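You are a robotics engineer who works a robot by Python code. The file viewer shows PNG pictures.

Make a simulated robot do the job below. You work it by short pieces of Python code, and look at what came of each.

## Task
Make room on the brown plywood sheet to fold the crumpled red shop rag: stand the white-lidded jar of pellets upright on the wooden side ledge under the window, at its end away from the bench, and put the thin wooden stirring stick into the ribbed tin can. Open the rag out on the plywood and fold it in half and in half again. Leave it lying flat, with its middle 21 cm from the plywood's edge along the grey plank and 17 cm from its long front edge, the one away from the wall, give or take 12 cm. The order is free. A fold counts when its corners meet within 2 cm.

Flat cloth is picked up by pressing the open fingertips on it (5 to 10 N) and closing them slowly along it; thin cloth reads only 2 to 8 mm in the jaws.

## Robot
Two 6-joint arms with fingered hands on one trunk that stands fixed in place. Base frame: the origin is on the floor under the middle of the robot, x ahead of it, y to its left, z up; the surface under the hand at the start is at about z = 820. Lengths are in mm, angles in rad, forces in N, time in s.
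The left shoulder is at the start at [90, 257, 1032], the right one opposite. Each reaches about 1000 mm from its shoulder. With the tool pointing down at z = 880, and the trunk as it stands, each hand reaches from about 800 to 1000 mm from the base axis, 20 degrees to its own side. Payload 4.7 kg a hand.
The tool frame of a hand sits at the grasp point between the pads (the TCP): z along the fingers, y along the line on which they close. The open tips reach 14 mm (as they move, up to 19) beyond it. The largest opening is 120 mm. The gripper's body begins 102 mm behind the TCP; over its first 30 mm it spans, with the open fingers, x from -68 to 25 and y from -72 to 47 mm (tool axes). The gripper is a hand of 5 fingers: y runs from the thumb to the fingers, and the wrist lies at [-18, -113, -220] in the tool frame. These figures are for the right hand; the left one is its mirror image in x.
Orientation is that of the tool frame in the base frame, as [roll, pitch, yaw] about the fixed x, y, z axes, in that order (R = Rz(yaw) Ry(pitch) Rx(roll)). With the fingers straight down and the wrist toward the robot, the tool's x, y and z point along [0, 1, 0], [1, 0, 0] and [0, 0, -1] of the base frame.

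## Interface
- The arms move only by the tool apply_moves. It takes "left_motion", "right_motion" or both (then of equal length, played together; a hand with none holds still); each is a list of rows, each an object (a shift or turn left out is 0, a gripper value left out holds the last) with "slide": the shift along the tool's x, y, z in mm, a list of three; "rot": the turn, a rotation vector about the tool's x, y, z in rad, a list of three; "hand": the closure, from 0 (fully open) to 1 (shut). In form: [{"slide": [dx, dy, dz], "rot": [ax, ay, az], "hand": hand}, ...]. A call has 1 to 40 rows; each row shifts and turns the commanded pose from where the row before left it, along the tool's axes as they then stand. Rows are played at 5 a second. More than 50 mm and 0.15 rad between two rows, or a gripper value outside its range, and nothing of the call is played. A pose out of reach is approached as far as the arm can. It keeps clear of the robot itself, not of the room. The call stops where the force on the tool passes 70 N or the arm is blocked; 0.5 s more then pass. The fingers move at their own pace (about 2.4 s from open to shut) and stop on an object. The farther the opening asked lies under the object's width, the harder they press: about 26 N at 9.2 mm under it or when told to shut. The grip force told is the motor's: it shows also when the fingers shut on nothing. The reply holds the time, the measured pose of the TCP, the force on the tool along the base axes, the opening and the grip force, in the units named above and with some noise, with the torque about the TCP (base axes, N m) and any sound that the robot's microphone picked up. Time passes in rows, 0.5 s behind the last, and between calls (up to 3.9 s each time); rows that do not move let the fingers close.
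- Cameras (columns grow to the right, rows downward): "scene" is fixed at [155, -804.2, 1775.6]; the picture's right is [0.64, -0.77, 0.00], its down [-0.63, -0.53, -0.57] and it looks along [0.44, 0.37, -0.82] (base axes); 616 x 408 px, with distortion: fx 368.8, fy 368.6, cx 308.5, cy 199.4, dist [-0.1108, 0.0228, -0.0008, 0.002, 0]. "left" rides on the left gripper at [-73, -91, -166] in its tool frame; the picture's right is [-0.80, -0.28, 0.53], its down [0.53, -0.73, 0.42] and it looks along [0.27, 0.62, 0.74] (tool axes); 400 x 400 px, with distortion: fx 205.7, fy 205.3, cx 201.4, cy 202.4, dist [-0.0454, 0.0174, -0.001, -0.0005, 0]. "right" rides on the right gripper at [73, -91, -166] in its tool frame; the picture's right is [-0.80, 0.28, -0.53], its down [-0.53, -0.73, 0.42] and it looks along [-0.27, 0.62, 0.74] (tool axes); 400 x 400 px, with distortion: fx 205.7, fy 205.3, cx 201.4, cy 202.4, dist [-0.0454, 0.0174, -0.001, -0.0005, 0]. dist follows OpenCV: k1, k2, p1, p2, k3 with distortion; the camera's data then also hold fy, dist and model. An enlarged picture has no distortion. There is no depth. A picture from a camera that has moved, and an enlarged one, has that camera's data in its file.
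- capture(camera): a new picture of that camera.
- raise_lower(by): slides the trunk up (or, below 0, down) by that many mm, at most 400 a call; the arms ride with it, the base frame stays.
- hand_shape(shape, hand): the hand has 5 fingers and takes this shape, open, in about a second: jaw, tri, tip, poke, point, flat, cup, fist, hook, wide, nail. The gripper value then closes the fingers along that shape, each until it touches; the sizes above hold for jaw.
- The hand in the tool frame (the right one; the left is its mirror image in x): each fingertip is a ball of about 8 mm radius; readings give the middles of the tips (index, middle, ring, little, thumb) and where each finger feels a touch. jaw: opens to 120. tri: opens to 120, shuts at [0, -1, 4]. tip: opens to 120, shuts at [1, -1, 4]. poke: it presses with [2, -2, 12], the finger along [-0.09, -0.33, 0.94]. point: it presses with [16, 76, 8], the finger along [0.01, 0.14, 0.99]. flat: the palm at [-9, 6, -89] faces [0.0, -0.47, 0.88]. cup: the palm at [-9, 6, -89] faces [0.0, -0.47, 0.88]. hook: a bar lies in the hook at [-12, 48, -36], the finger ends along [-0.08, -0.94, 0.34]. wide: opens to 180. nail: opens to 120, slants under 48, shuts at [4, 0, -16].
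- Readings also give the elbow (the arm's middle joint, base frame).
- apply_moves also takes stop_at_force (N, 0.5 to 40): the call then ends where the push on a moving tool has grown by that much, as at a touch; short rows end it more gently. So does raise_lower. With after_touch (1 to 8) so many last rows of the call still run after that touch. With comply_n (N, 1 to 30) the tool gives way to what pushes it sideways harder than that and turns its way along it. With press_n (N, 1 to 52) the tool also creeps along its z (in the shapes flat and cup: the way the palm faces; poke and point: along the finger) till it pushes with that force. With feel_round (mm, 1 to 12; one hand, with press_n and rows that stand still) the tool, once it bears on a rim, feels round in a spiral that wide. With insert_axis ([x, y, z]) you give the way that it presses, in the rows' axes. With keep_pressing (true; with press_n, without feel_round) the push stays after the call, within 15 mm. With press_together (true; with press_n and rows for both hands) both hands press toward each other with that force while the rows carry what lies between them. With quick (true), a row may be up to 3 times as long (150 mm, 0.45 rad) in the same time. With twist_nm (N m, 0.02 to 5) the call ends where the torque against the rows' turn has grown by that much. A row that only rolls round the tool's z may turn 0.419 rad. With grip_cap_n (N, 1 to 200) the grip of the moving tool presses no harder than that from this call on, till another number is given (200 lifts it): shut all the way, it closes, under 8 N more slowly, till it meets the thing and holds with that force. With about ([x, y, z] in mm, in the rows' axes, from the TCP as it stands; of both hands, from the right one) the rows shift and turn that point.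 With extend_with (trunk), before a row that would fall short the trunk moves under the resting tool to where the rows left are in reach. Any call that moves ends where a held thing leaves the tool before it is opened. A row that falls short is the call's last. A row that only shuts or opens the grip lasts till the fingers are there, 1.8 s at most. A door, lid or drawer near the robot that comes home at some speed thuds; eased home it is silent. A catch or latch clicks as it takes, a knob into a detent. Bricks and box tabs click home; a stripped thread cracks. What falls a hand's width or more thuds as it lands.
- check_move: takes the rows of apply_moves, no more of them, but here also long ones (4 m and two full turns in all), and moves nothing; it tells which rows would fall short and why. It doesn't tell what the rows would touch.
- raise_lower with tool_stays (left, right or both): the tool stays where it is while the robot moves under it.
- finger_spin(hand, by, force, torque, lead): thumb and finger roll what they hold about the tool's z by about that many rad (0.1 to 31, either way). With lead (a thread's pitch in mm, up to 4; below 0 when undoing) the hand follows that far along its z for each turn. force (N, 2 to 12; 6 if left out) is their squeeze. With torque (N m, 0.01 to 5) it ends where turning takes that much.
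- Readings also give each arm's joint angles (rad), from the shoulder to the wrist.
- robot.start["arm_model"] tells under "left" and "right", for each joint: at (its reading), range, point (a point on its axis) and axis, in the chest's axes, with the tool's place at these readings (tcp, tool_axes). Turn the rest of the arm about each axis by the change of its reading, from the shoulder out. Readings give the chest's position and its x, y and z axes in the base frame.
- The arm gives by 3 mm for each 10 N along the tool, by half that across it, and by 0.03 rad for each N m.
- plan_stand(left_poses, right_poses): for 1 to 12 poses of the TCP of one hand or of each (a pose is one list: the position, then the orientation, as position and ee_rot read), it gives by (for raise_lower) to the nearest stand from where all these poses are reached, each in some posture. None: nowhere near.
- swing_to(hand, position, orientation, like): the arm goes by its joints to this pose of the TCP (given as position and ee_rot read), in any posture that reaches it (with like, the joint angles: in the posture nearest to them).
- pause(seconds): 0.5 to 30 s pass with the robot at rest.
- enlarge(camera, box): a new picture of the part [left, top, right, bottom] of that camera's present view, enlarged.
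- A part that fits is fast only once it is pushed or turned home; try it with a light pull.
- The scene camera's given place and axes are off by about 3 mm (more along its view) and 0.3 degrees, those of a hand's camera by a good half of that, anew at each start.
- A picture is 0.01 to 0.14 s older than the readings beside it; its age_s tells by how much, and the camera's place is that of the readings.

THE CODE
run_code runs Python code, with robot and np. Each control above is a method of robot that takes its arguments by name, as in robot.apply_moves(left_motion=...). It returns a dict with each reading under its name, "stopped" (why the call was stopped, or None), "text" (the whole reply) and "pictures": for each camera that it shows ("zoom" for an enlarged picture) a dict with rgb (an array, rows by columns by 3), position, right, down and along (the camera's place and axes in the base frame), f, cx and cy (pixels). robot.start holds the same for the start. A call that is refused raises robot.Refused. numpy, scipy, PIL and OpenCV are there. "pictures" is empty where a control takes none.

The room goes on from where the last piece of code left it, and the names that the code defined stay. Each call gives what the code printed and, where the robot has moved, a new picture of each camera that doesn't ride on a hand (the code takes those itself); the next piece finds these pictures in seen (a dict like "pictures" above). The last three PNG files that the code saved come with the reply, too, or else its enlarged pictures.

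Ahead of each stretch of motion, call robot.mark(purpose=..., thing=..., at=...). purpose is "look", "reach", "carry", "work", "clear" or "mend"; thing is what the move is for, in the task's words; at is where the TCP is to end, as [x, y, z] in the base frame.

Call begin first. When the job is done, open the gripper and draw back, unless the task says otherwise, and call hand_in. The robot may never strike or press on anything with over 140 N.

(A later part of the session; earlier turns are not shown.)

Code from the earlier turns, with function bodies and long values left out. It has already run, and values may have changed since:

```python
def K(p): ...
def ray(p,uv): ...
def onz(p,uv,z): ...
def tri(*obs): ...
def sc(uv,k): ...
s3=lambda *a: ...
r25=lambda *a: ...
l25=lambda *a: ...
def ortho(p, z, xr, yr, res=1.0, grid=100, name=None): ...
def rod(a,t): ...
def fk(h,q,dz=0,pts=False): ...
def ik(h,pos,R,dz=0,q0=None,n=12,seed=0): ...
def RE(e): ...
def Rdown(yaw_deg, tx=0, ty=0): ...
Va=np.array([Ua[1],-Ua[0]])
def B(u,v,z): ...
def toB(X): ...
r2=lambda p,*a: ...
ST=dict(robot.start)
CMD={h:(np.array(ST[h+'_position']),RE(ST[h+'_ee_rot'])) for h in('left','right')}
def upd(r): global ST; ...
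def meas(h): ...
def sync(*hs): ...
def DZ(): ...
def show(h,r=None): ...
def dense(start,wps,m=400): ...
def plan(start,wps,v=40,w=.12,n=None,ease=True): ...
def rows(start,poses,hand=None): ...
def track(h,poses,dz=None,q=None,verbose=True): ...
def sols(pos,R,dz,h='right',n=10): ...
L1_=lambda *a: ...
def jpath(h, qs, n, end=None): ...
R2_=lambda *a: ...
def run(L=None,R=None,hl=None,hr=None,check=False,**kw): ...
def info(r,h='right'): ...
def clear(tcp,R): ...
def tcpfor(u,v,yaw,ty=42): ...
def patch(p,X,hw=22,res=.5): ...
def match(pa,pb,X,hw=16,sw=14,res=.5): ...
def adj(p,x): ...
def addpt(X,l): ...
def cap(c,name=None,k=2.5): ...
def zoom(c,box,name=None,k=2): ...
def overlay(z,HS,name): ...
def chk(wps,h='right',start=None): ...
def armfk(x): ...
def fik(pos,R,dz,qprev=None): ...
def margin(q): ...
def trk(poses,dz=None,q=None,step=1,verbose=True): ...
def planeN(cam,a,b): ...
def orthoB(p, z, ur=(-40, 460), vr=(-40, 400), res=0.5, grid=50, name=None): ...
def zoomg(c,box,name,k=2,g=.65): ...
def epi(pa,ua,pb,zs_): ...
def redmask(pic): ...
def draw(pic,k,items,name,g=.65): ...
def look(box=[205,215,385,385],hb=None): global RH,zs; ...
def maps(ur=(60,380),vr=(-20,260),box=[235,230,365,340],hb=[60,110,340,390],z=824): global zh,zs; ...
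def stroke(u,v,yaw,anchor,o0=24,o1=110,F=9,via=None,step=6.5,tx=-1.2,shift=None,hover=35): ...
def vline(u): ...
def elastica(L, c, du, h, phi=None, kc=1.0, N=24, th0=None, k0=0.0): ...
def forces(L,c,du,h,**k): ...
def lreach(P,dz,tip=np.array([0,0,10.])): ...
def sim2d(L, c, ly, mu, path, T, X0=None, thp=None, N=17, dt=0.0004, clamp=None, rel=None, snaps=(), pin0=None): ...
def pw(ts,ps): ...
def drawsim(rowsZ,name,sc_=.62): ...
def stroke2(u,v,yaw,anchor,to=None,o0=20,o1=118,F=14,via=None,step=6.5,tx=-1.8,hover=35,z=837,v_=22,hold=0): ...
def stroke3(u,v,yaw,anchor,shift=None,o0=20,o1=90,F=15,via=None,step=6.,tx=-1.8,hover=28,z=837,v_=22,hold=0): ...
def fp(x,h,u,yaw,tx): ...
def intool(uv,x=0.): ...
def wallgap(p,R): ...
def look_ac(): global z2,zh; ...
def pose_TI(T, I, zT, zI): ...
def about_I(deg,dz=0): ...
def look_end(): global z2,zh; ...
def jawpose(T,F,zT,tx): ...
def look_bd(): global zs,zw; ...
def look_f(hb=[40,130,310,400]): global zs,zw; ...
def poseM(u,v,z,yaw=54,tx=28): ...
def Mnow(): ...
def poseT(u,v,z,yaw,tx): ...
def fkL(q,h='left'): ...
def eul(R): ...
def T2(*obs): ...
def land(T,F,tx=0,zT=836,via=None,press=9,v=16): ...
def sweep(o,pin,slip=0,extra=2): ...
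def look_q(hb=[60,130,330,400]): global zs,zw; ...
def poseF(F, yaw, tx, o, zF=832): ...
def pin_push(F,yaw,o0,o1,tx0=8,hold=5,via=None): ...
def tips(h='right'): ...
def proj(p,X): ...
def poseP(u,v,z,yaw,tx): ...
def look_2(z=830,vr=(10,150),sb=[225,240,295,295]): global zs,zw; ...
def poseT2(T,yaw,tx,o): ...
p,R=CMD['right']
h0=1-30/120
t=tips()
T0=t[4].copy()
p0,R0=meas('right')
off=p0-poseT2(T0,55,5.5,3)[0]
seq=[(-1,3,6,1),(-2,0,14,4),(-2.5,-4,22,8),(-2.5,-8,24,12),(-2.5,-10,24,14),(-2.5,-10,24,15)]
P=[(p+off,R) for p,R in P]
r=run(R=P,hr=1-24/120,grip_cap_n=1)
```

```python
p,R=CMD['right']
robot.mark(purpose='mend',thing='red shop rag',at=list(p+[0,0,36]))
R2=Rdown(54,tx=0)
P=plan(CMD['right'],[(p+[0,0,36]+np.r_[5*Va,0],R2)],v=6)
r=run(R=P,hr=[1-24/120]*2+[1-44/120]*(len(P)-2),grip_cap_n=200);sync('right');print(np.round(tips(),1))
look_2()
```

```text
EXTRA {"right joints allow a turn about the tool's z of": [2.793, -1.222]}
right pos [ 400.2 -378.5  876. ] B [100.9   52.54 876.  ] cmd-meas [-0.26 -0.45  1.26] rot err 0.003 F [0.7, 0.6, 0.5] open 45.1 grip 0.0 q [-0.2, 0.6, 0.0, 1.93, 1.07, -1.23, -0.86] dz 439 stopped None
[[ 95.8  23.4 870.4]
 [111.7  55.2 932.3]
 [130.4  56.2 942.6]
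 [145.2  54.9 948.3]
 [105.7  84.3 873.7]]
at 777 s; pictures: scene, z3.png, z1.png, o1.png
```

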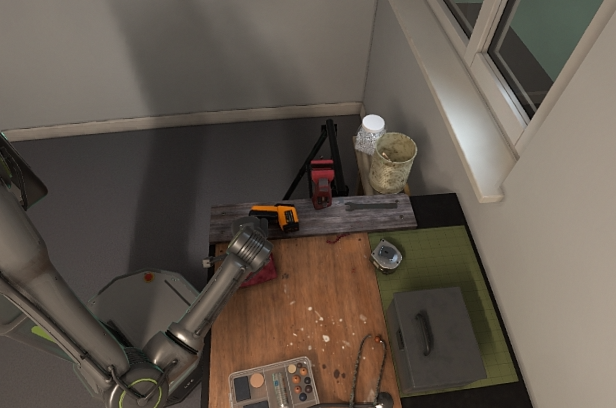

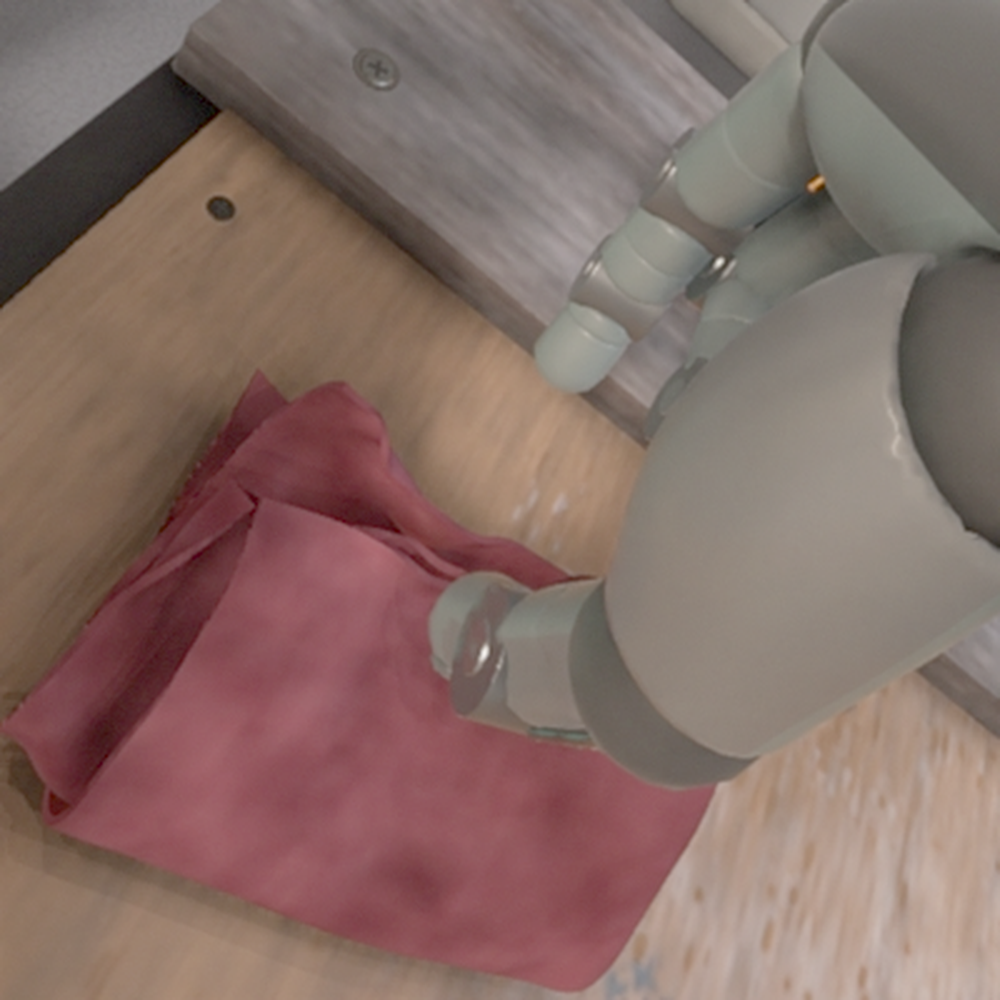

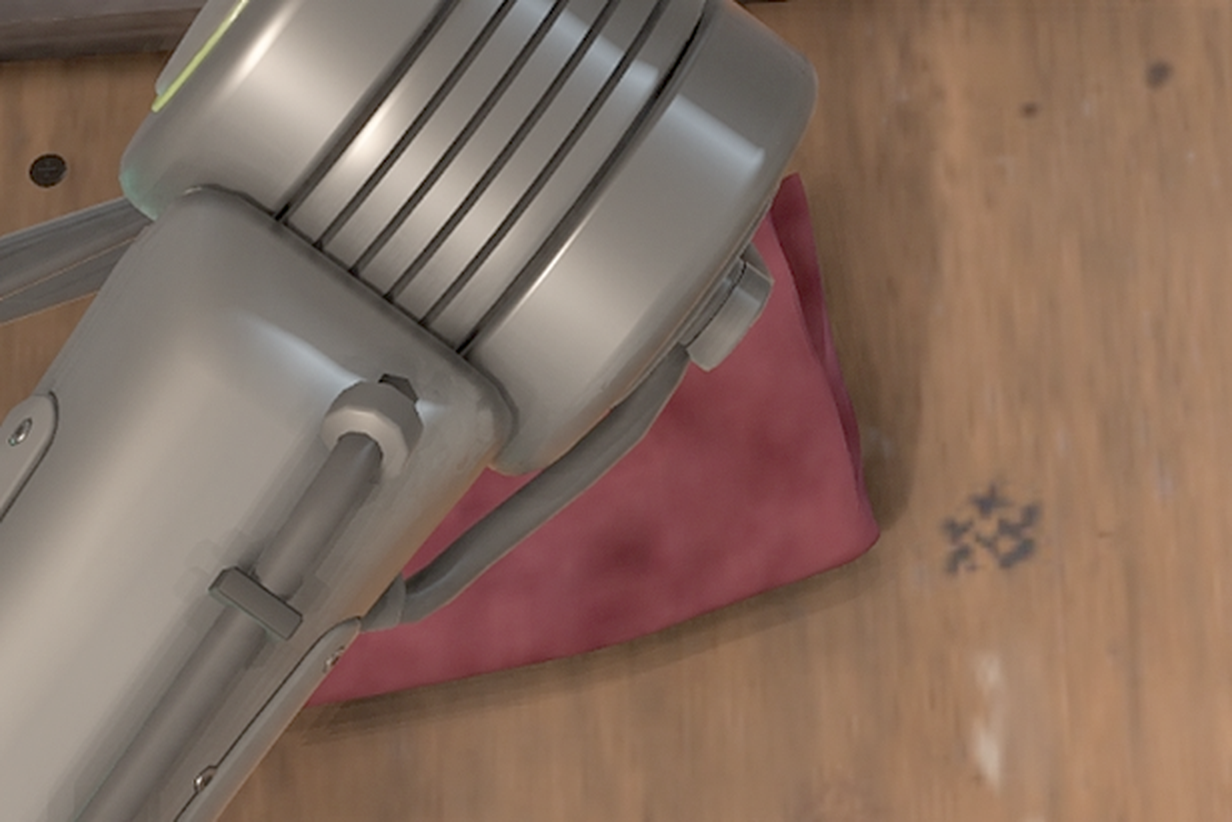

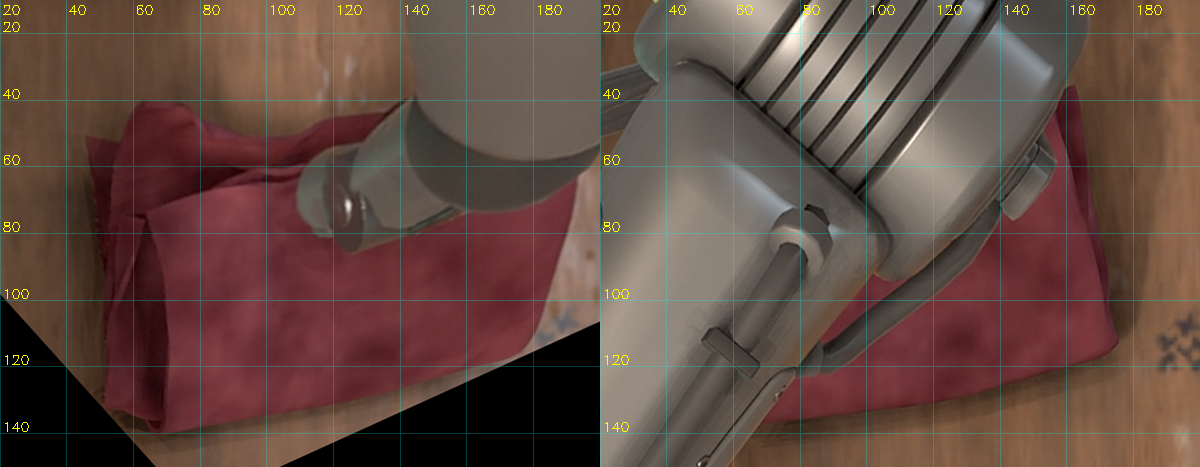

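```python
def goTI(seq,lead=0,**kw):
    # seq: list of (T(u,v,z), I(u,v,z)); offsets keep the present tips as the start
    t=tips();p0,R0=meas('right');sync('right')
    pr,Rr,o0=pose_TI(t[4][:2],t[0][:2],t[4][2],t[0][2]);off=p0-pr;dR=R0@Rr.T
    P=[];H=[]
    for T,I in seq:
        p,R,o=pose_TI(T[:2],I[:2],T[2],I[2]);P.append((p+off,dR@R));H.append(max(0,o))
    return P,H
def lin(a,b,n): return [tuple(np.array(a,float)+(np.array(b,float)-np.array(a,float))*(i+1)/n) for i in range(n)]
t=tips()
Ts=lin(t[4],(104,87,860),7);Is=lin(t[0],(96,56,850),7)
P,H=goTI(list(zip(Ts,Is)));print(np.round(H,1))
robot.mark(purpose='mend',thing='red shop rag',at=list(P[-1][0]))
r=run(R=P+[P[-1]],hr=[1-h/120 for h in H+[H[-1]]],grip_cap_n=200);print(np.round(tips(),1))
look_2(vr=(20,160))
```

```text
[39.6 35.4 31.3 27.3 23.3 19.3 15.5]
EXTRA {"right joints allow a turn about the tool's z of": [2.967, -0.873]}
right pos [ 388.3 -389.5  861.3] B [100.27  68.73 861.3 ] cmd-meas [-0.7  -0.15 -2.71] rot err 0.007 F [-0.2, -0.1, 0.0] open 13.3 grip 3.3 q [-0.13, 0.5, 0.0, 1.94, 0.81, -1.51, -0.87] dz 439 stopped None
[[ 96.6  59.3 854.4]
 [107.   55.4 917.8]
 [125.8  51.9 929.6]
 [139.4  49.4 936.4]
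 [102.5  81.6 861.6]]
at 780 s; pictures: scene, z3.png, z1.png, o1.png
```

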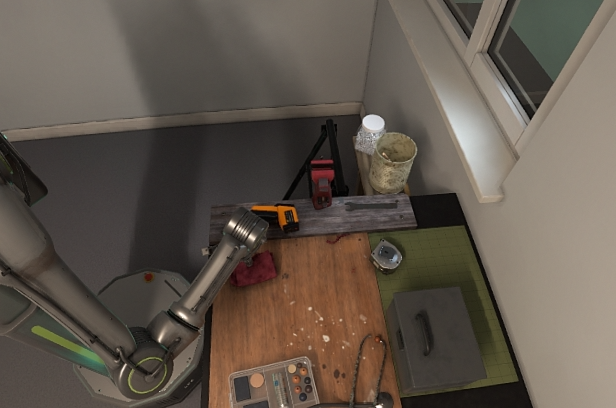

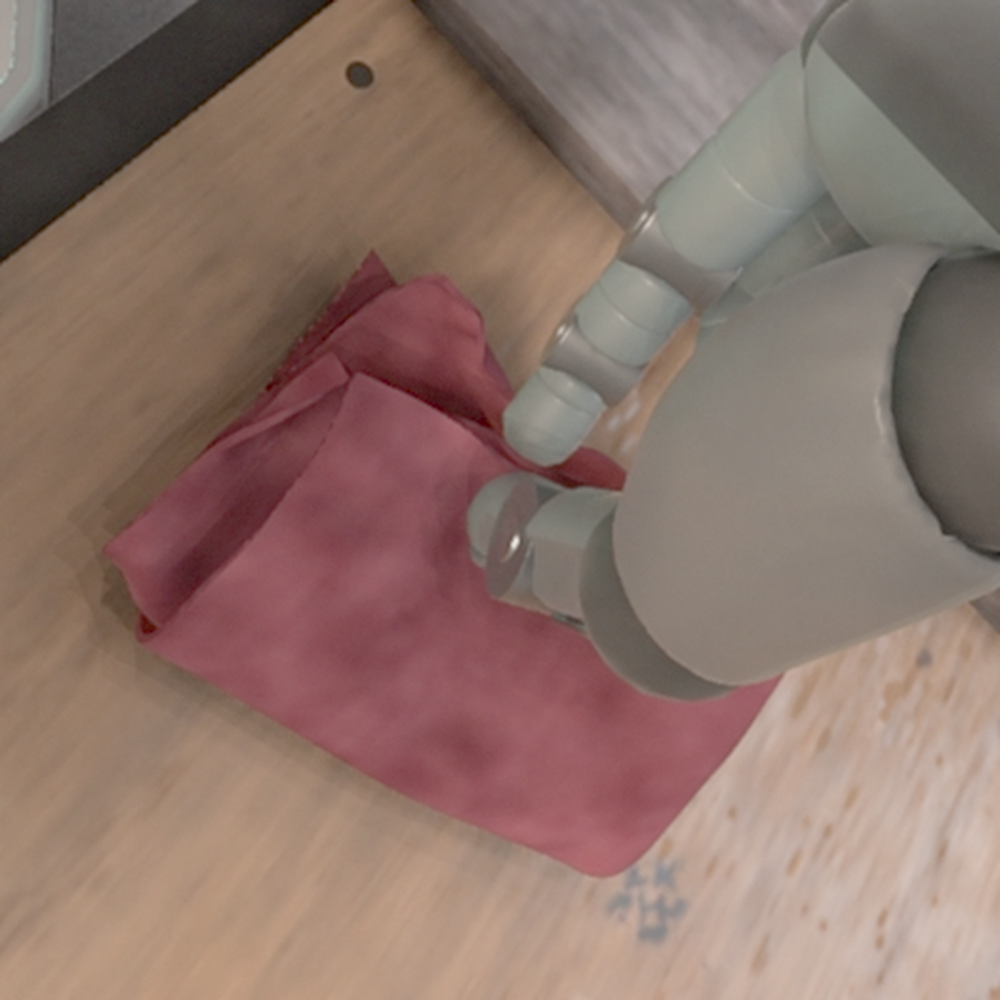

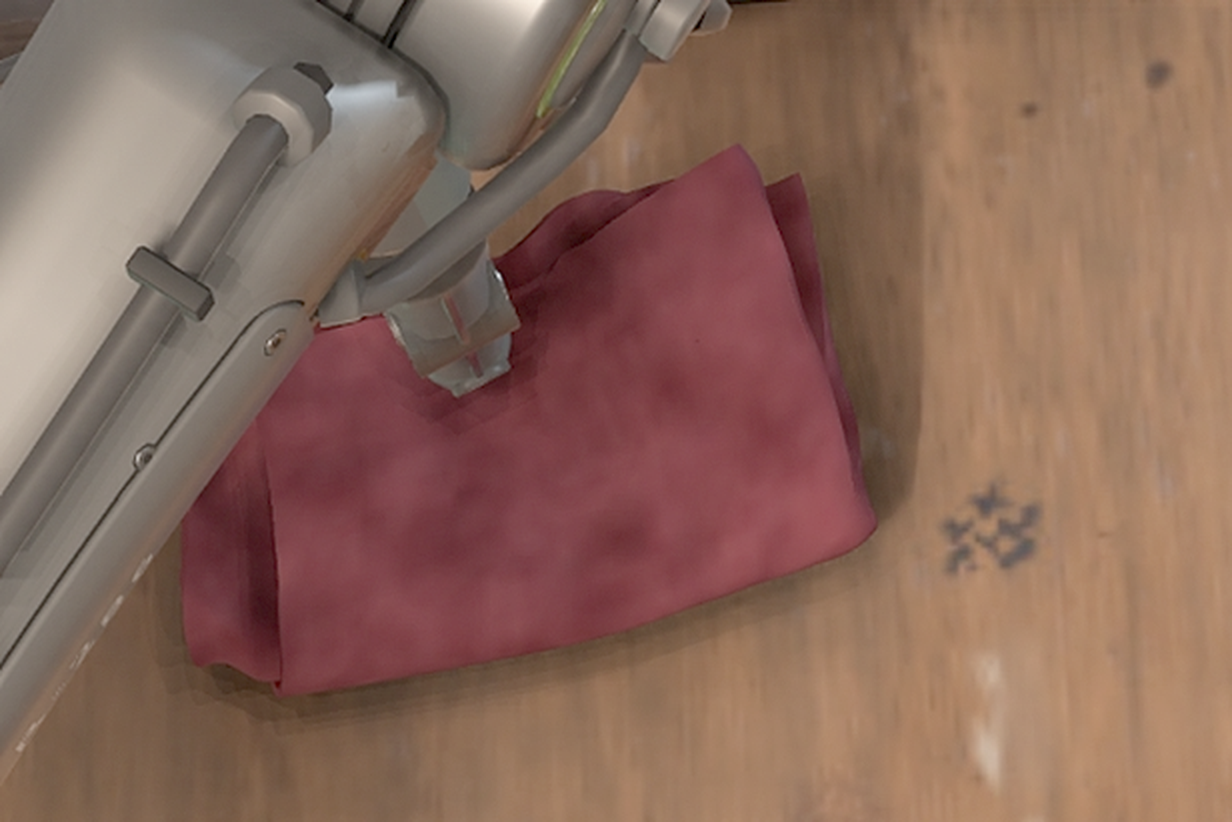

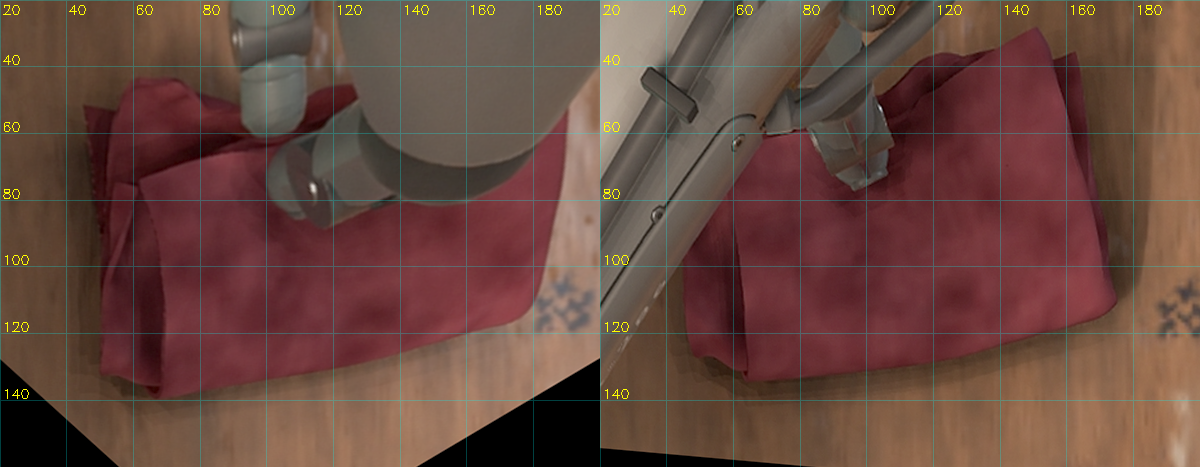

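```python
Ts=[(103.5,88,864),(104.5,96,865),(106,104,866),(107,112,866),(108,119,866),(108.5,123,866),(108.5,125,865),(108.5,126,864),(108.5,126,863),(108.5,126,863)]
Is=[(96.6,59,854),(96.6,59,854),(96.6,59.5,853),(96.6,60,851),(96.6,60.5,848),(96.6,60.5,844),(96.6,60.5,840),(96.6,60.5,836),(96.6,60.5,834),(96.6,60.5,833)]
P,H=goTI(list(zip(Ts,Is)));print(np.round(H,1))
robot.mark(purpose='mend',thing='red shop rag',at=list(P[-1][0]))
H=[H[-1]]*len(H)
if run(R=P,hr=[1-h/120 for h in H],check=True):
    r=run(R=P,hr=[1-h/120 for h in H],grip_cap_n=200);print(np.round(tips(),1))
    r=run(R=[CMD['right']]*3,press_n=4,grip_cap_n=3);print(np.round(tips(),1))
look_2(vr=(20,160))
```

```text
[13.4 21.4 29.3 37.1 44.3 49.3 52.2 54.2 54.6 55. ]
every row is in reach
EXTRA {"right joints allow a turn about the tool's z of": [2.793, -0.698]}
right pos [ 373.3 -408.4  851.8] B [103.03  92.7  851.8 ] cmd-meas [ 1.3   0.9  -0.71] rot err 0.011 F [-0.4, -0.1, 0.7] open 53.8 grip 0.1 q [-0.13, 0.48, 0.0, 1.93, 0.69, -1.57, -0.8] dz 439 stopped None
[[ 97.3  61.5 833.5]
 [110.4  76.2 905.6]
 [128.5  72.1 915.9]
 [142.7  70.  922.8]
 [108.9 128.  862.6]]
EXTRA {'left_mean force': [-0.11, -0.09, 0.03], 'right_mean force': [0.06, 0.73, 1.76], "right joints allow a turn about the tool's z of": [2.793, -0.698]}
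right pos [ 373.6 -408.9  849.6] B [103.59  92.84 849.6 ] cmd-meas [0. 0. 0.] rot err 0.000 F [0.2, 0.8, 2.2] open 53.7 grip 0.2 q [-0.13, 0.48, 0.0, 1.93, 0.69, -1.57, -0.8] dz 439 stopped None
[[ 98.4  62.5 832.4]
 [110.8  76.4 903.4]
 [128.8  72.3 913.8]
 [143.1  70.2 920.8]
 [109.5 128.2 860.4]]
at 783 s; pictures: scene, z3.png, z1.png, o1.png
```

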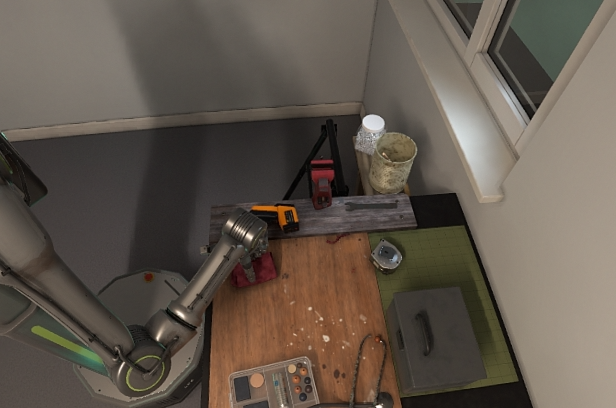

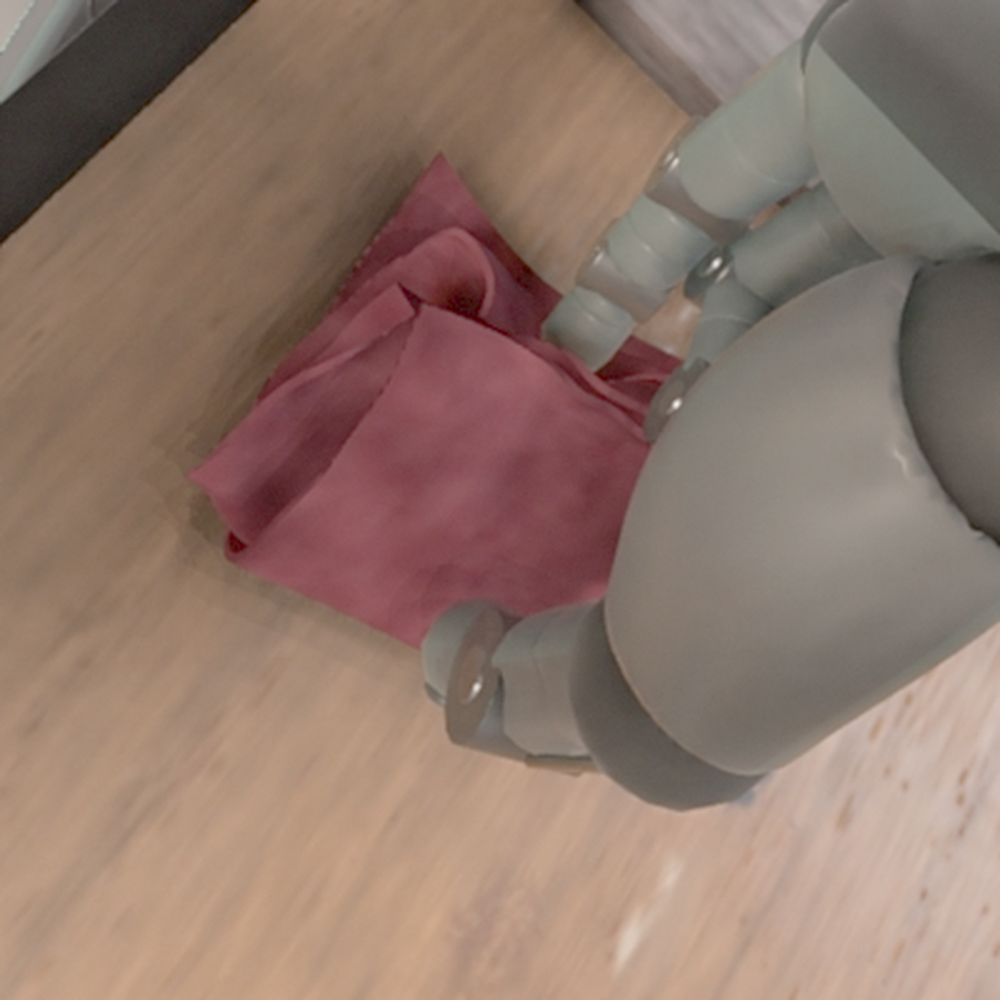

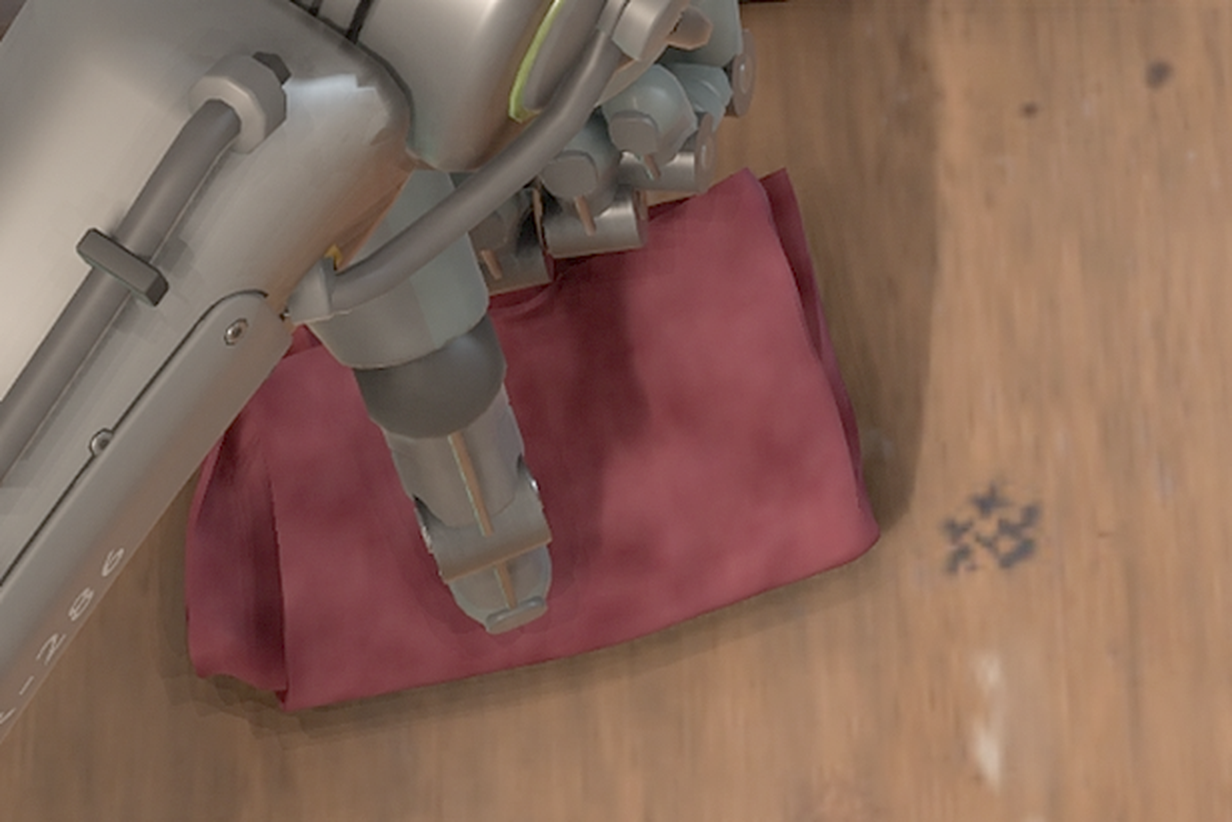

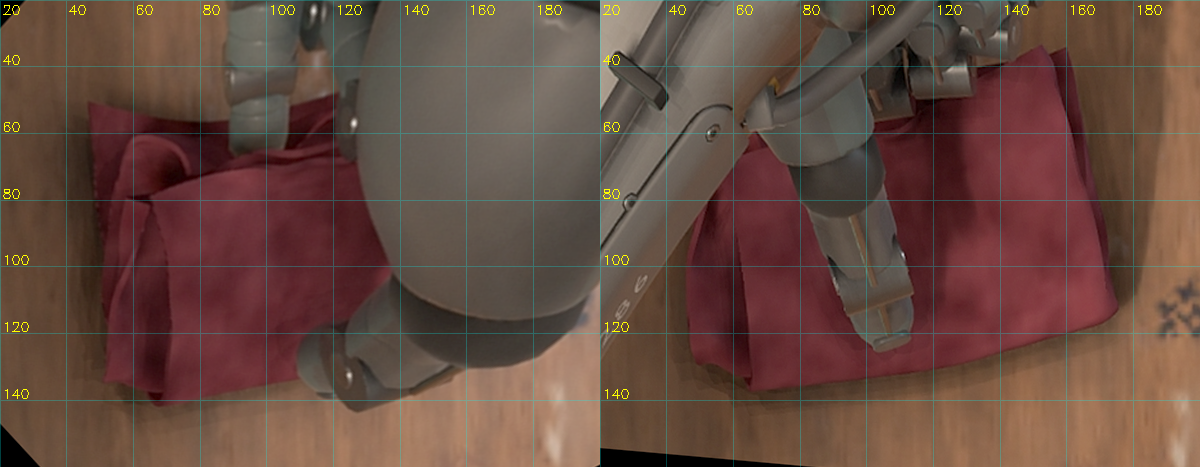

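```python
zw2=zoomg('right',[155,170,245,260],'z1.png',2.5,.5)
```

```text
at 783 s; pictures: z1.png
```

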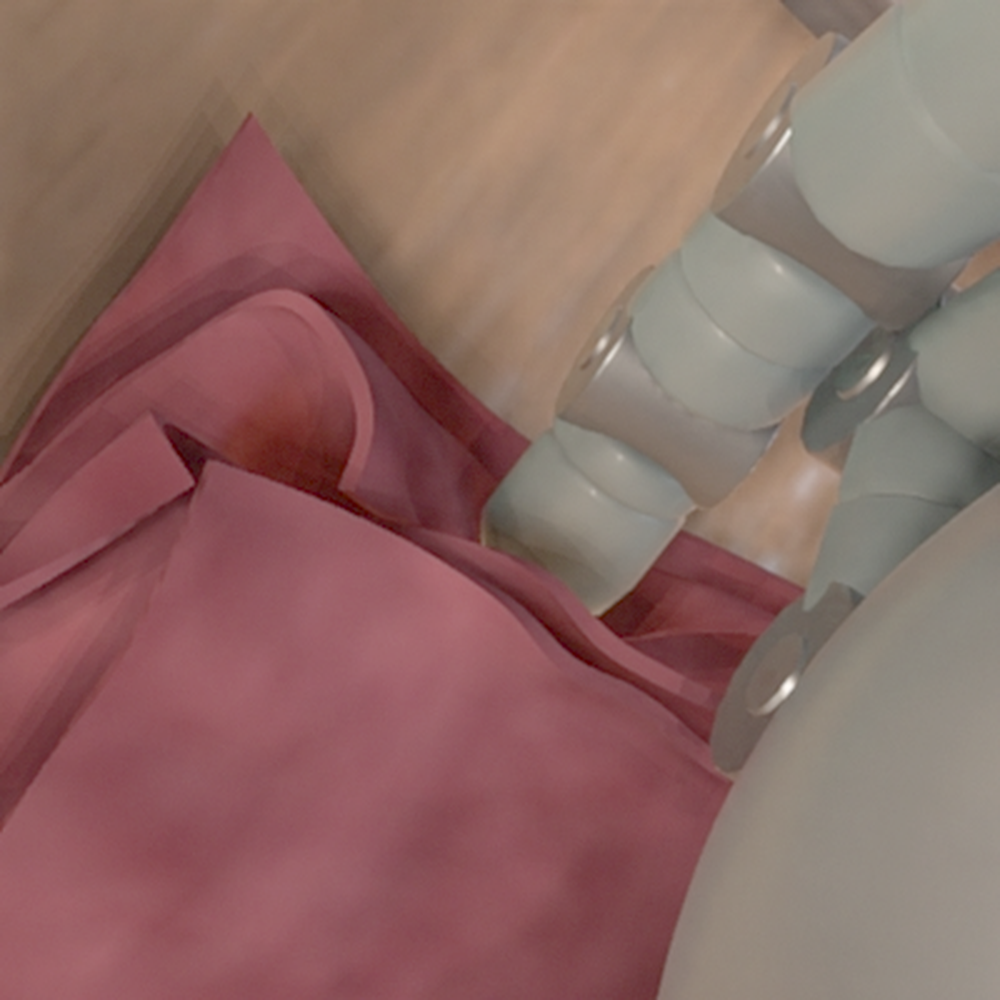

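```python
p,R=CMD['right']
robot.mark(purpose='mend',thing='red shop rag',at=list(p+[0,0,40]))
V3=np.r_[Va,0]
P=[(p+[0,0,5]-1*V3,R),(p+[0,0,12]-4*V3,R),(p+[0,0,22]-8*V3,R),(p+[0,0,32]-10*V3,R),(p+[0,0,40]-10*V3,R),(p+[0,0,44]-10*V3,R)]
r=run(R=P);sync('right');print(np.round(tips(),1))
look_2(vr=(20,160))
zw2=zoomg('right',[135,190,245,300],'z2.png',2.5,.5)
```

```text
EXTRA {"right joints allow a turn about the tool's z of": [2.793, -0.698]}
right pos [ 379.  -402.2  892.6] B [102.67  84.29 892.6 ] cmd-meas [1.67 0.37 1.  ] rot err 0.003 F [0.8, -0.7, -0.4] open 55.9 grip 0.0 q [-0.1, 0.52, 0.0, 2.03, 0.73, -1.67, -0.71] dz 439 stopped None
[[ 96.8  52.5 876.5]
 [109.9  67.8 946.4]
 [128.   63.6 956.7]
 [142.3  61.5 963.7]
 [108.6 119.6 903.4]]
at 785 s; pictures: scene, z1.png, o1.png, z2.png
```

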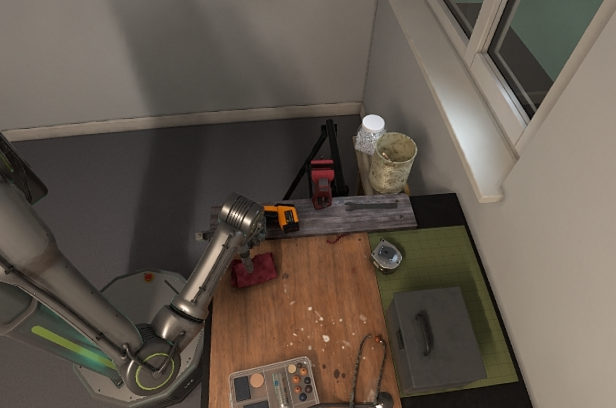

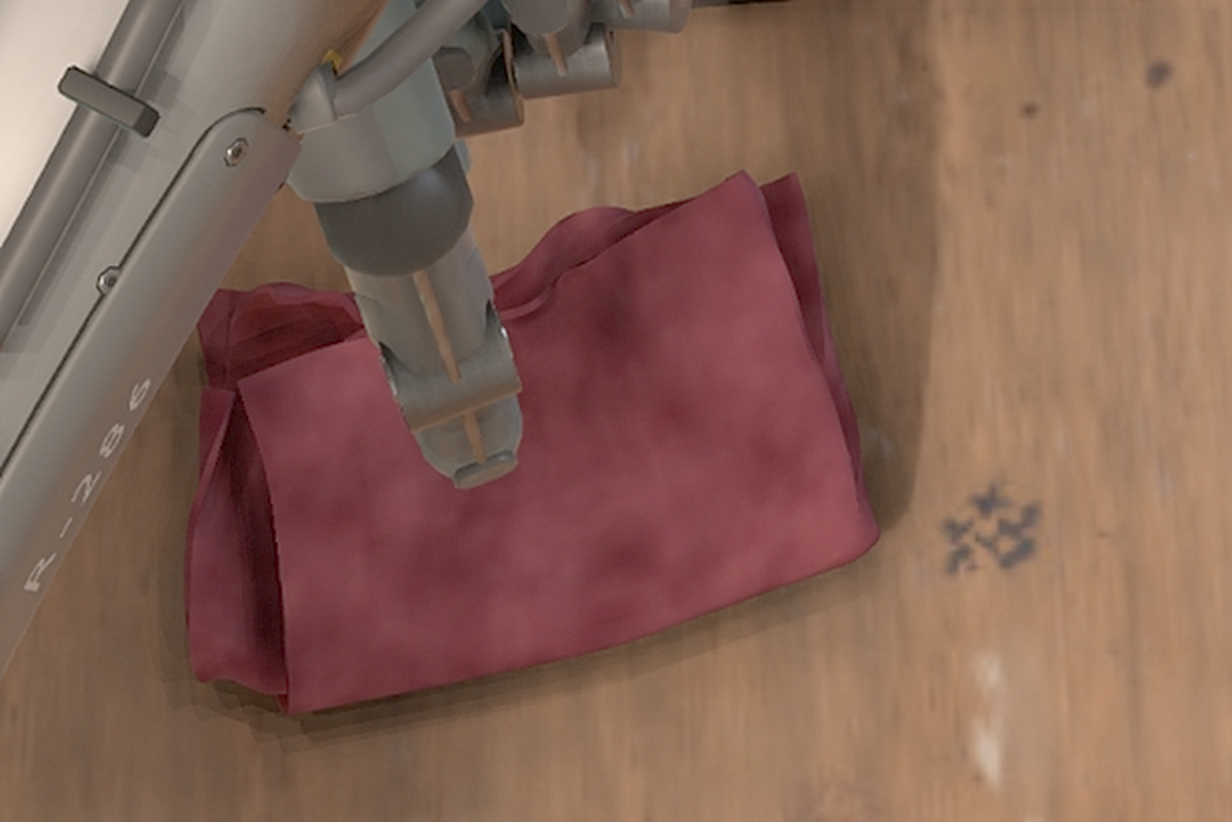

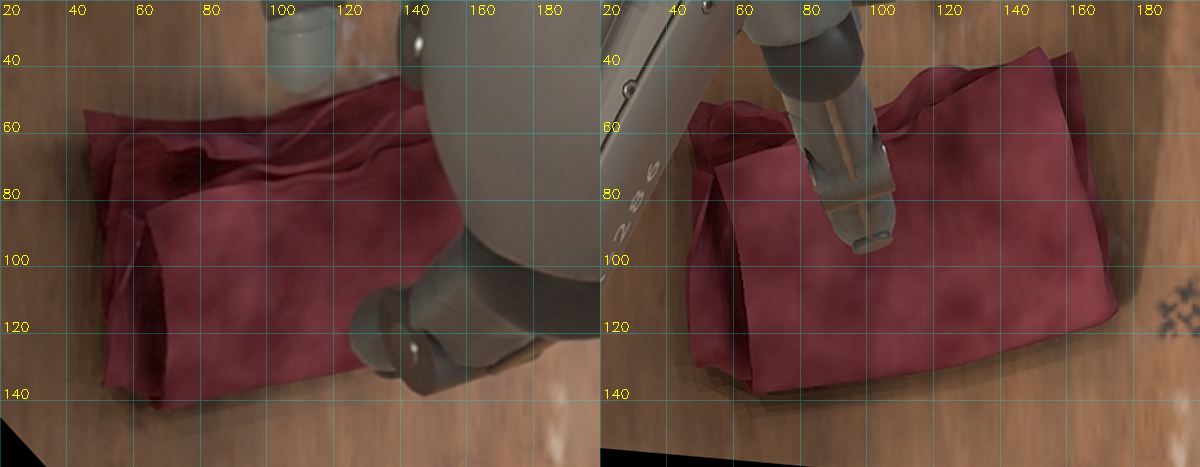

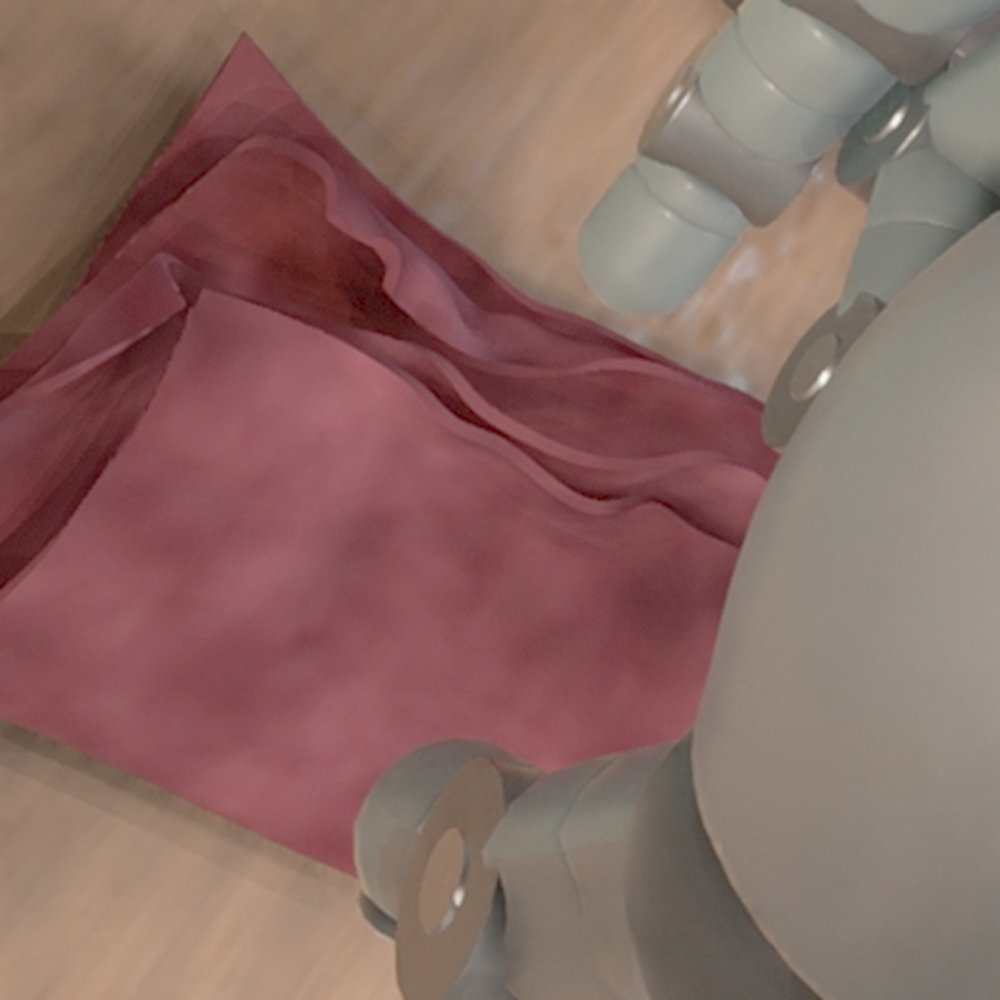

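```python
zs2=zoomg('scene',[229,253,253,269],'z1.png',2.,.5)
za=zoomg('right',[135,190,195,250],'z2.png',2.5,.5)
```

```text
at 785 s; pictures: z1.png, z2.png
```

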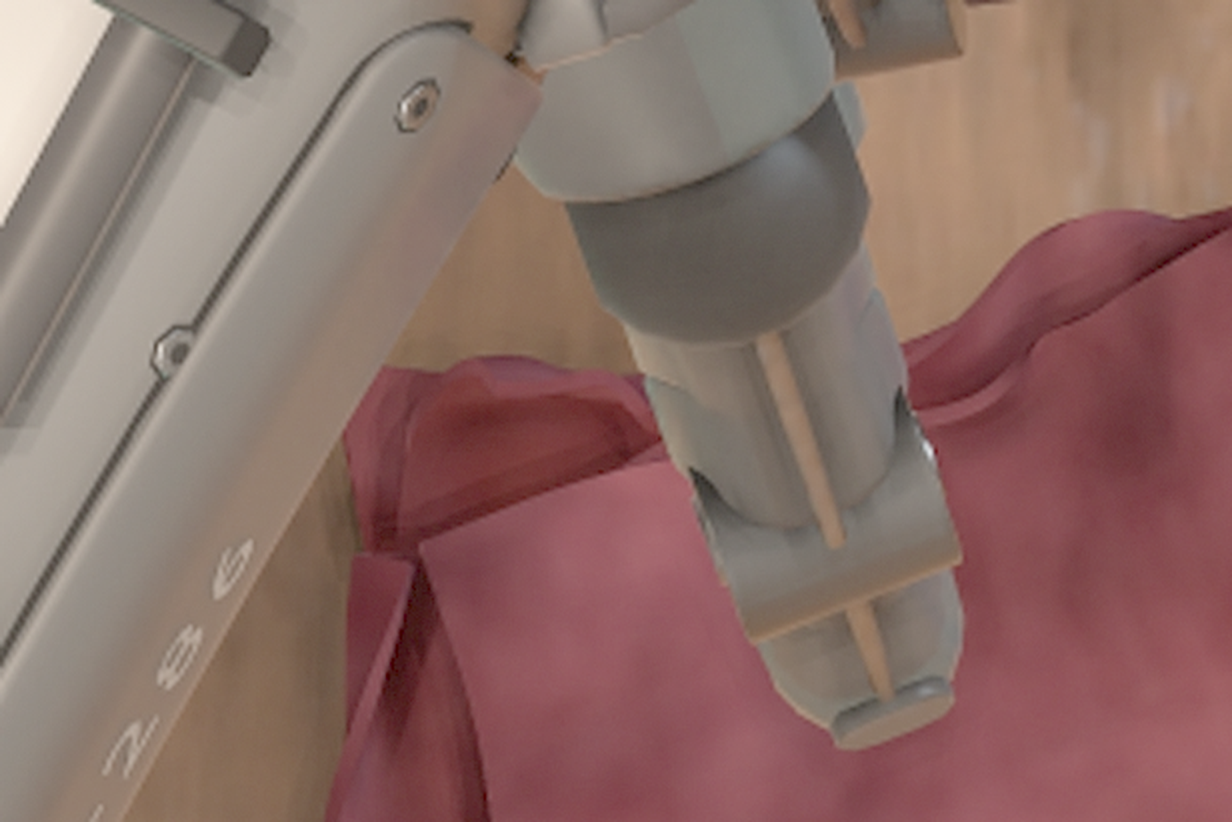

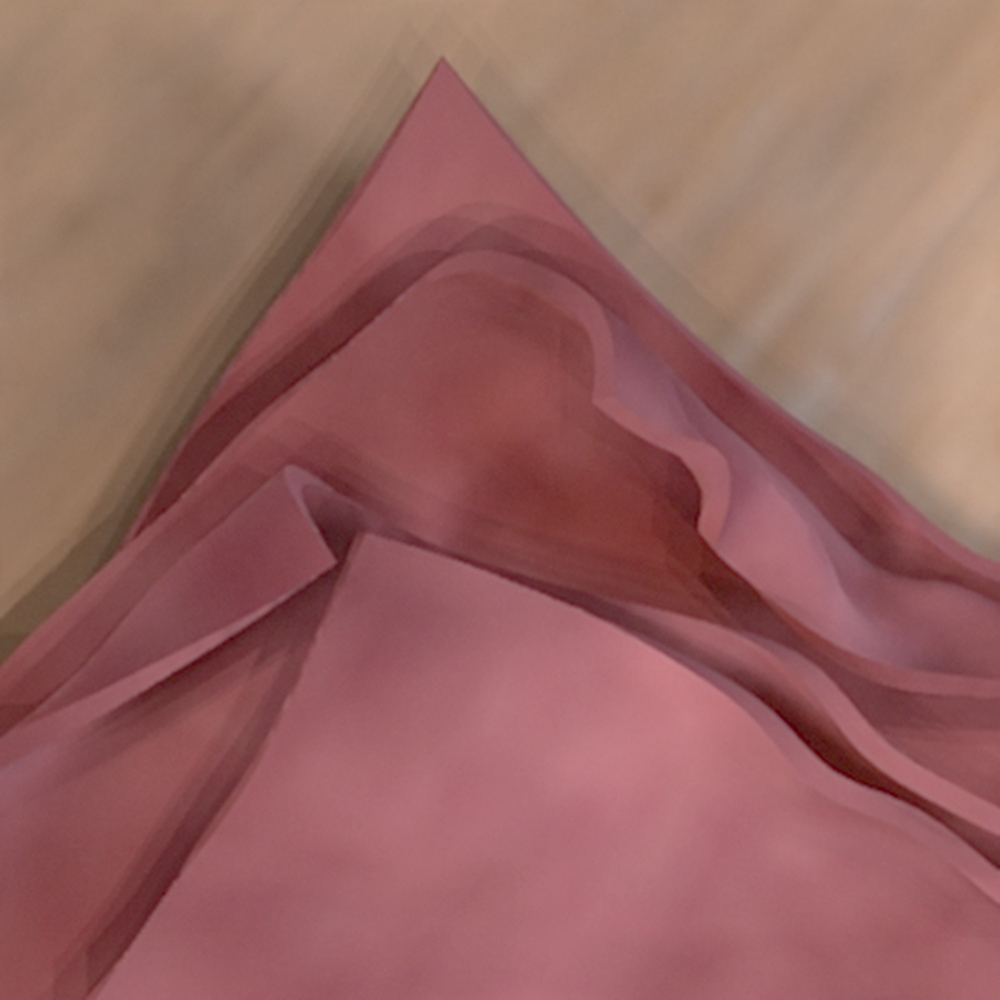

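```python
print('cam',toB(za['position']))
print('C',T2((zs2,(420,543),2),(za,(358,532),2.5)))
print('A',T2((zs2,(412,562),2),(za,(335,565),2.5)))
print('A bend',T2((zs2,(355,555),2),(za,(290,467),2.5)))
for s in ((445,378),(480,385),(500,358)): print('B?',s,T2((zs2,s,2),(za,(600,400),2.5)))
for s in ((600,400),(640,420),(570,385)): print('k',s,T2((zs2,s,2),(za,(712,530),2.5)))
for z in (826,834): print('D',toB(onz(za,np.array([443,58])/2.5,z)))
for z in (850,858): print('flap edge',[np.round(toB(onz(za,np.array(q)/2.5,z)),1) for q in((550,595),(700,675),(820,775))])
for z in (838,846): print('hem',[np.round(toB(onz(za,np.array(q)/2.5,z)),1) for q in((480,260),(600,400),(712,530),(800,640),(950,685))])
```

```text
cam [  34.22  121.57 1080.71]
C (array([ 60.2,  88.2, 865.5]), [1.2, 1.2])
A (array([ 60.1,  91.2, 867.9]), [1.0, 1.0])
A bend (array([ 54.1,  88. , 864.4]), [0.7, 0.7])
B? (445, 378) (array([ 64.5,  74.6, 874.4]), [0.1, 0.1])
B? (480, 385) (array([ 66.1,  72.3, 866.5]), [0.7, 0.7])
B? (500, 358) (array([ 67.1,  71.1, 866.9]), [2.3, 2.3])
k (600, 400) (array([ 77.5,  73.5, 864.1]), [0.5, 0.5])
k (640, 420) (array([ 79.7,  71.1, 853.8]), [0.7, 0.7])
k (570, 385) (array([ 75.9,  75.3, 871.7]), [0.4, 0.4])
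D [ 45.51  51.59 826.  ]
D [ 45.15  53.78 834.  ]
flap edge [array([ 74. ,  81.6, 850. ]), array([ 85.8,  79.1, 850. ]), array([ 97.,  79., 850.])]
flap edge [array([ 72.6,  83. , 858. ]), array([ 84. ,  80.6, 858. ]), array([ 94.8,  80.5, 858. ])]
hem [array([ 56.6,  64.4, 838. ]), array([ 69.8,  66.4, 838. ]), array([ 82.4,  68.2, 838. ]), array([ 92.8,  70.1, 838. ]), array([104.1,  65.3, 838. ])]
hem [array([ 55.8,  66.3, 846. ]), array([ 68.7,  68.2, 846. ]), array([ 80.8,  70. , 846. ]), array([ 90.8,  71.8, 846. ]), array([101.8,  67.1, 846. ])]
at 785 s; pictures: none, as the robot has not moved
```

```python
t=tips()
Ts=lin(t[4],(80,123,884),6)+[(80,123,877),(80,123,870),(80,123,865),(80,123,862),(80,123,861)]
Is=lin(t[0],(69,76,880),6)+[(69,77,873),(69,77,866),(69,77,860),(69,77,856),(69,77,855)]
P,H=goTI(list(zip(Ts,Is)));print(np.round(H,1))
robot.mark(purpose='mend',thing='red shop rag',at=list(P[-1][0]))
H=[H[-1]]*len(H)
if run(R=P,hr=[1-h/120 for h in H],check=True):
    r=run(R=P,hr=[1-h/120 for h in H],grip_cap_n=200);print(np.round(tips(),1))
look_2(vr=(20,160))
zw2=zoomg('right',[150,190,240,280],'z2.png',2.5,.5)
```

```text
[50.8 46.5 42.2 38.1 34.2 30.4 29.5 29.5 29.6 29.7 29.7]
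every row is in reach
EXTRA {"right joints allow a turn about the tool's z of": [2.967, -1.047]}
right pos [ 350.1 -393.4  861.5] B [ 76.01  98.5  861.5 ] cmd-meas [-1.48  0.61 -0.41] rot err 0.007 F [0.2, 0.9, -0.3] open 30.8 grip 0.0 q [-0.26, 0.59, 0.0, 1.98, 0.98, -1.32, -0.9] dz 439 stopped None
[[ 71.   77.3 854.3]
 [ 85.8  93.  917.3]
 [104.5  90.9 927.2]
 [118.4  89.9 936.2]
 [ 81.7 121.2 862.3]]
at 787 s; pictures: scene, z1.png, o1.png, z2.png
```

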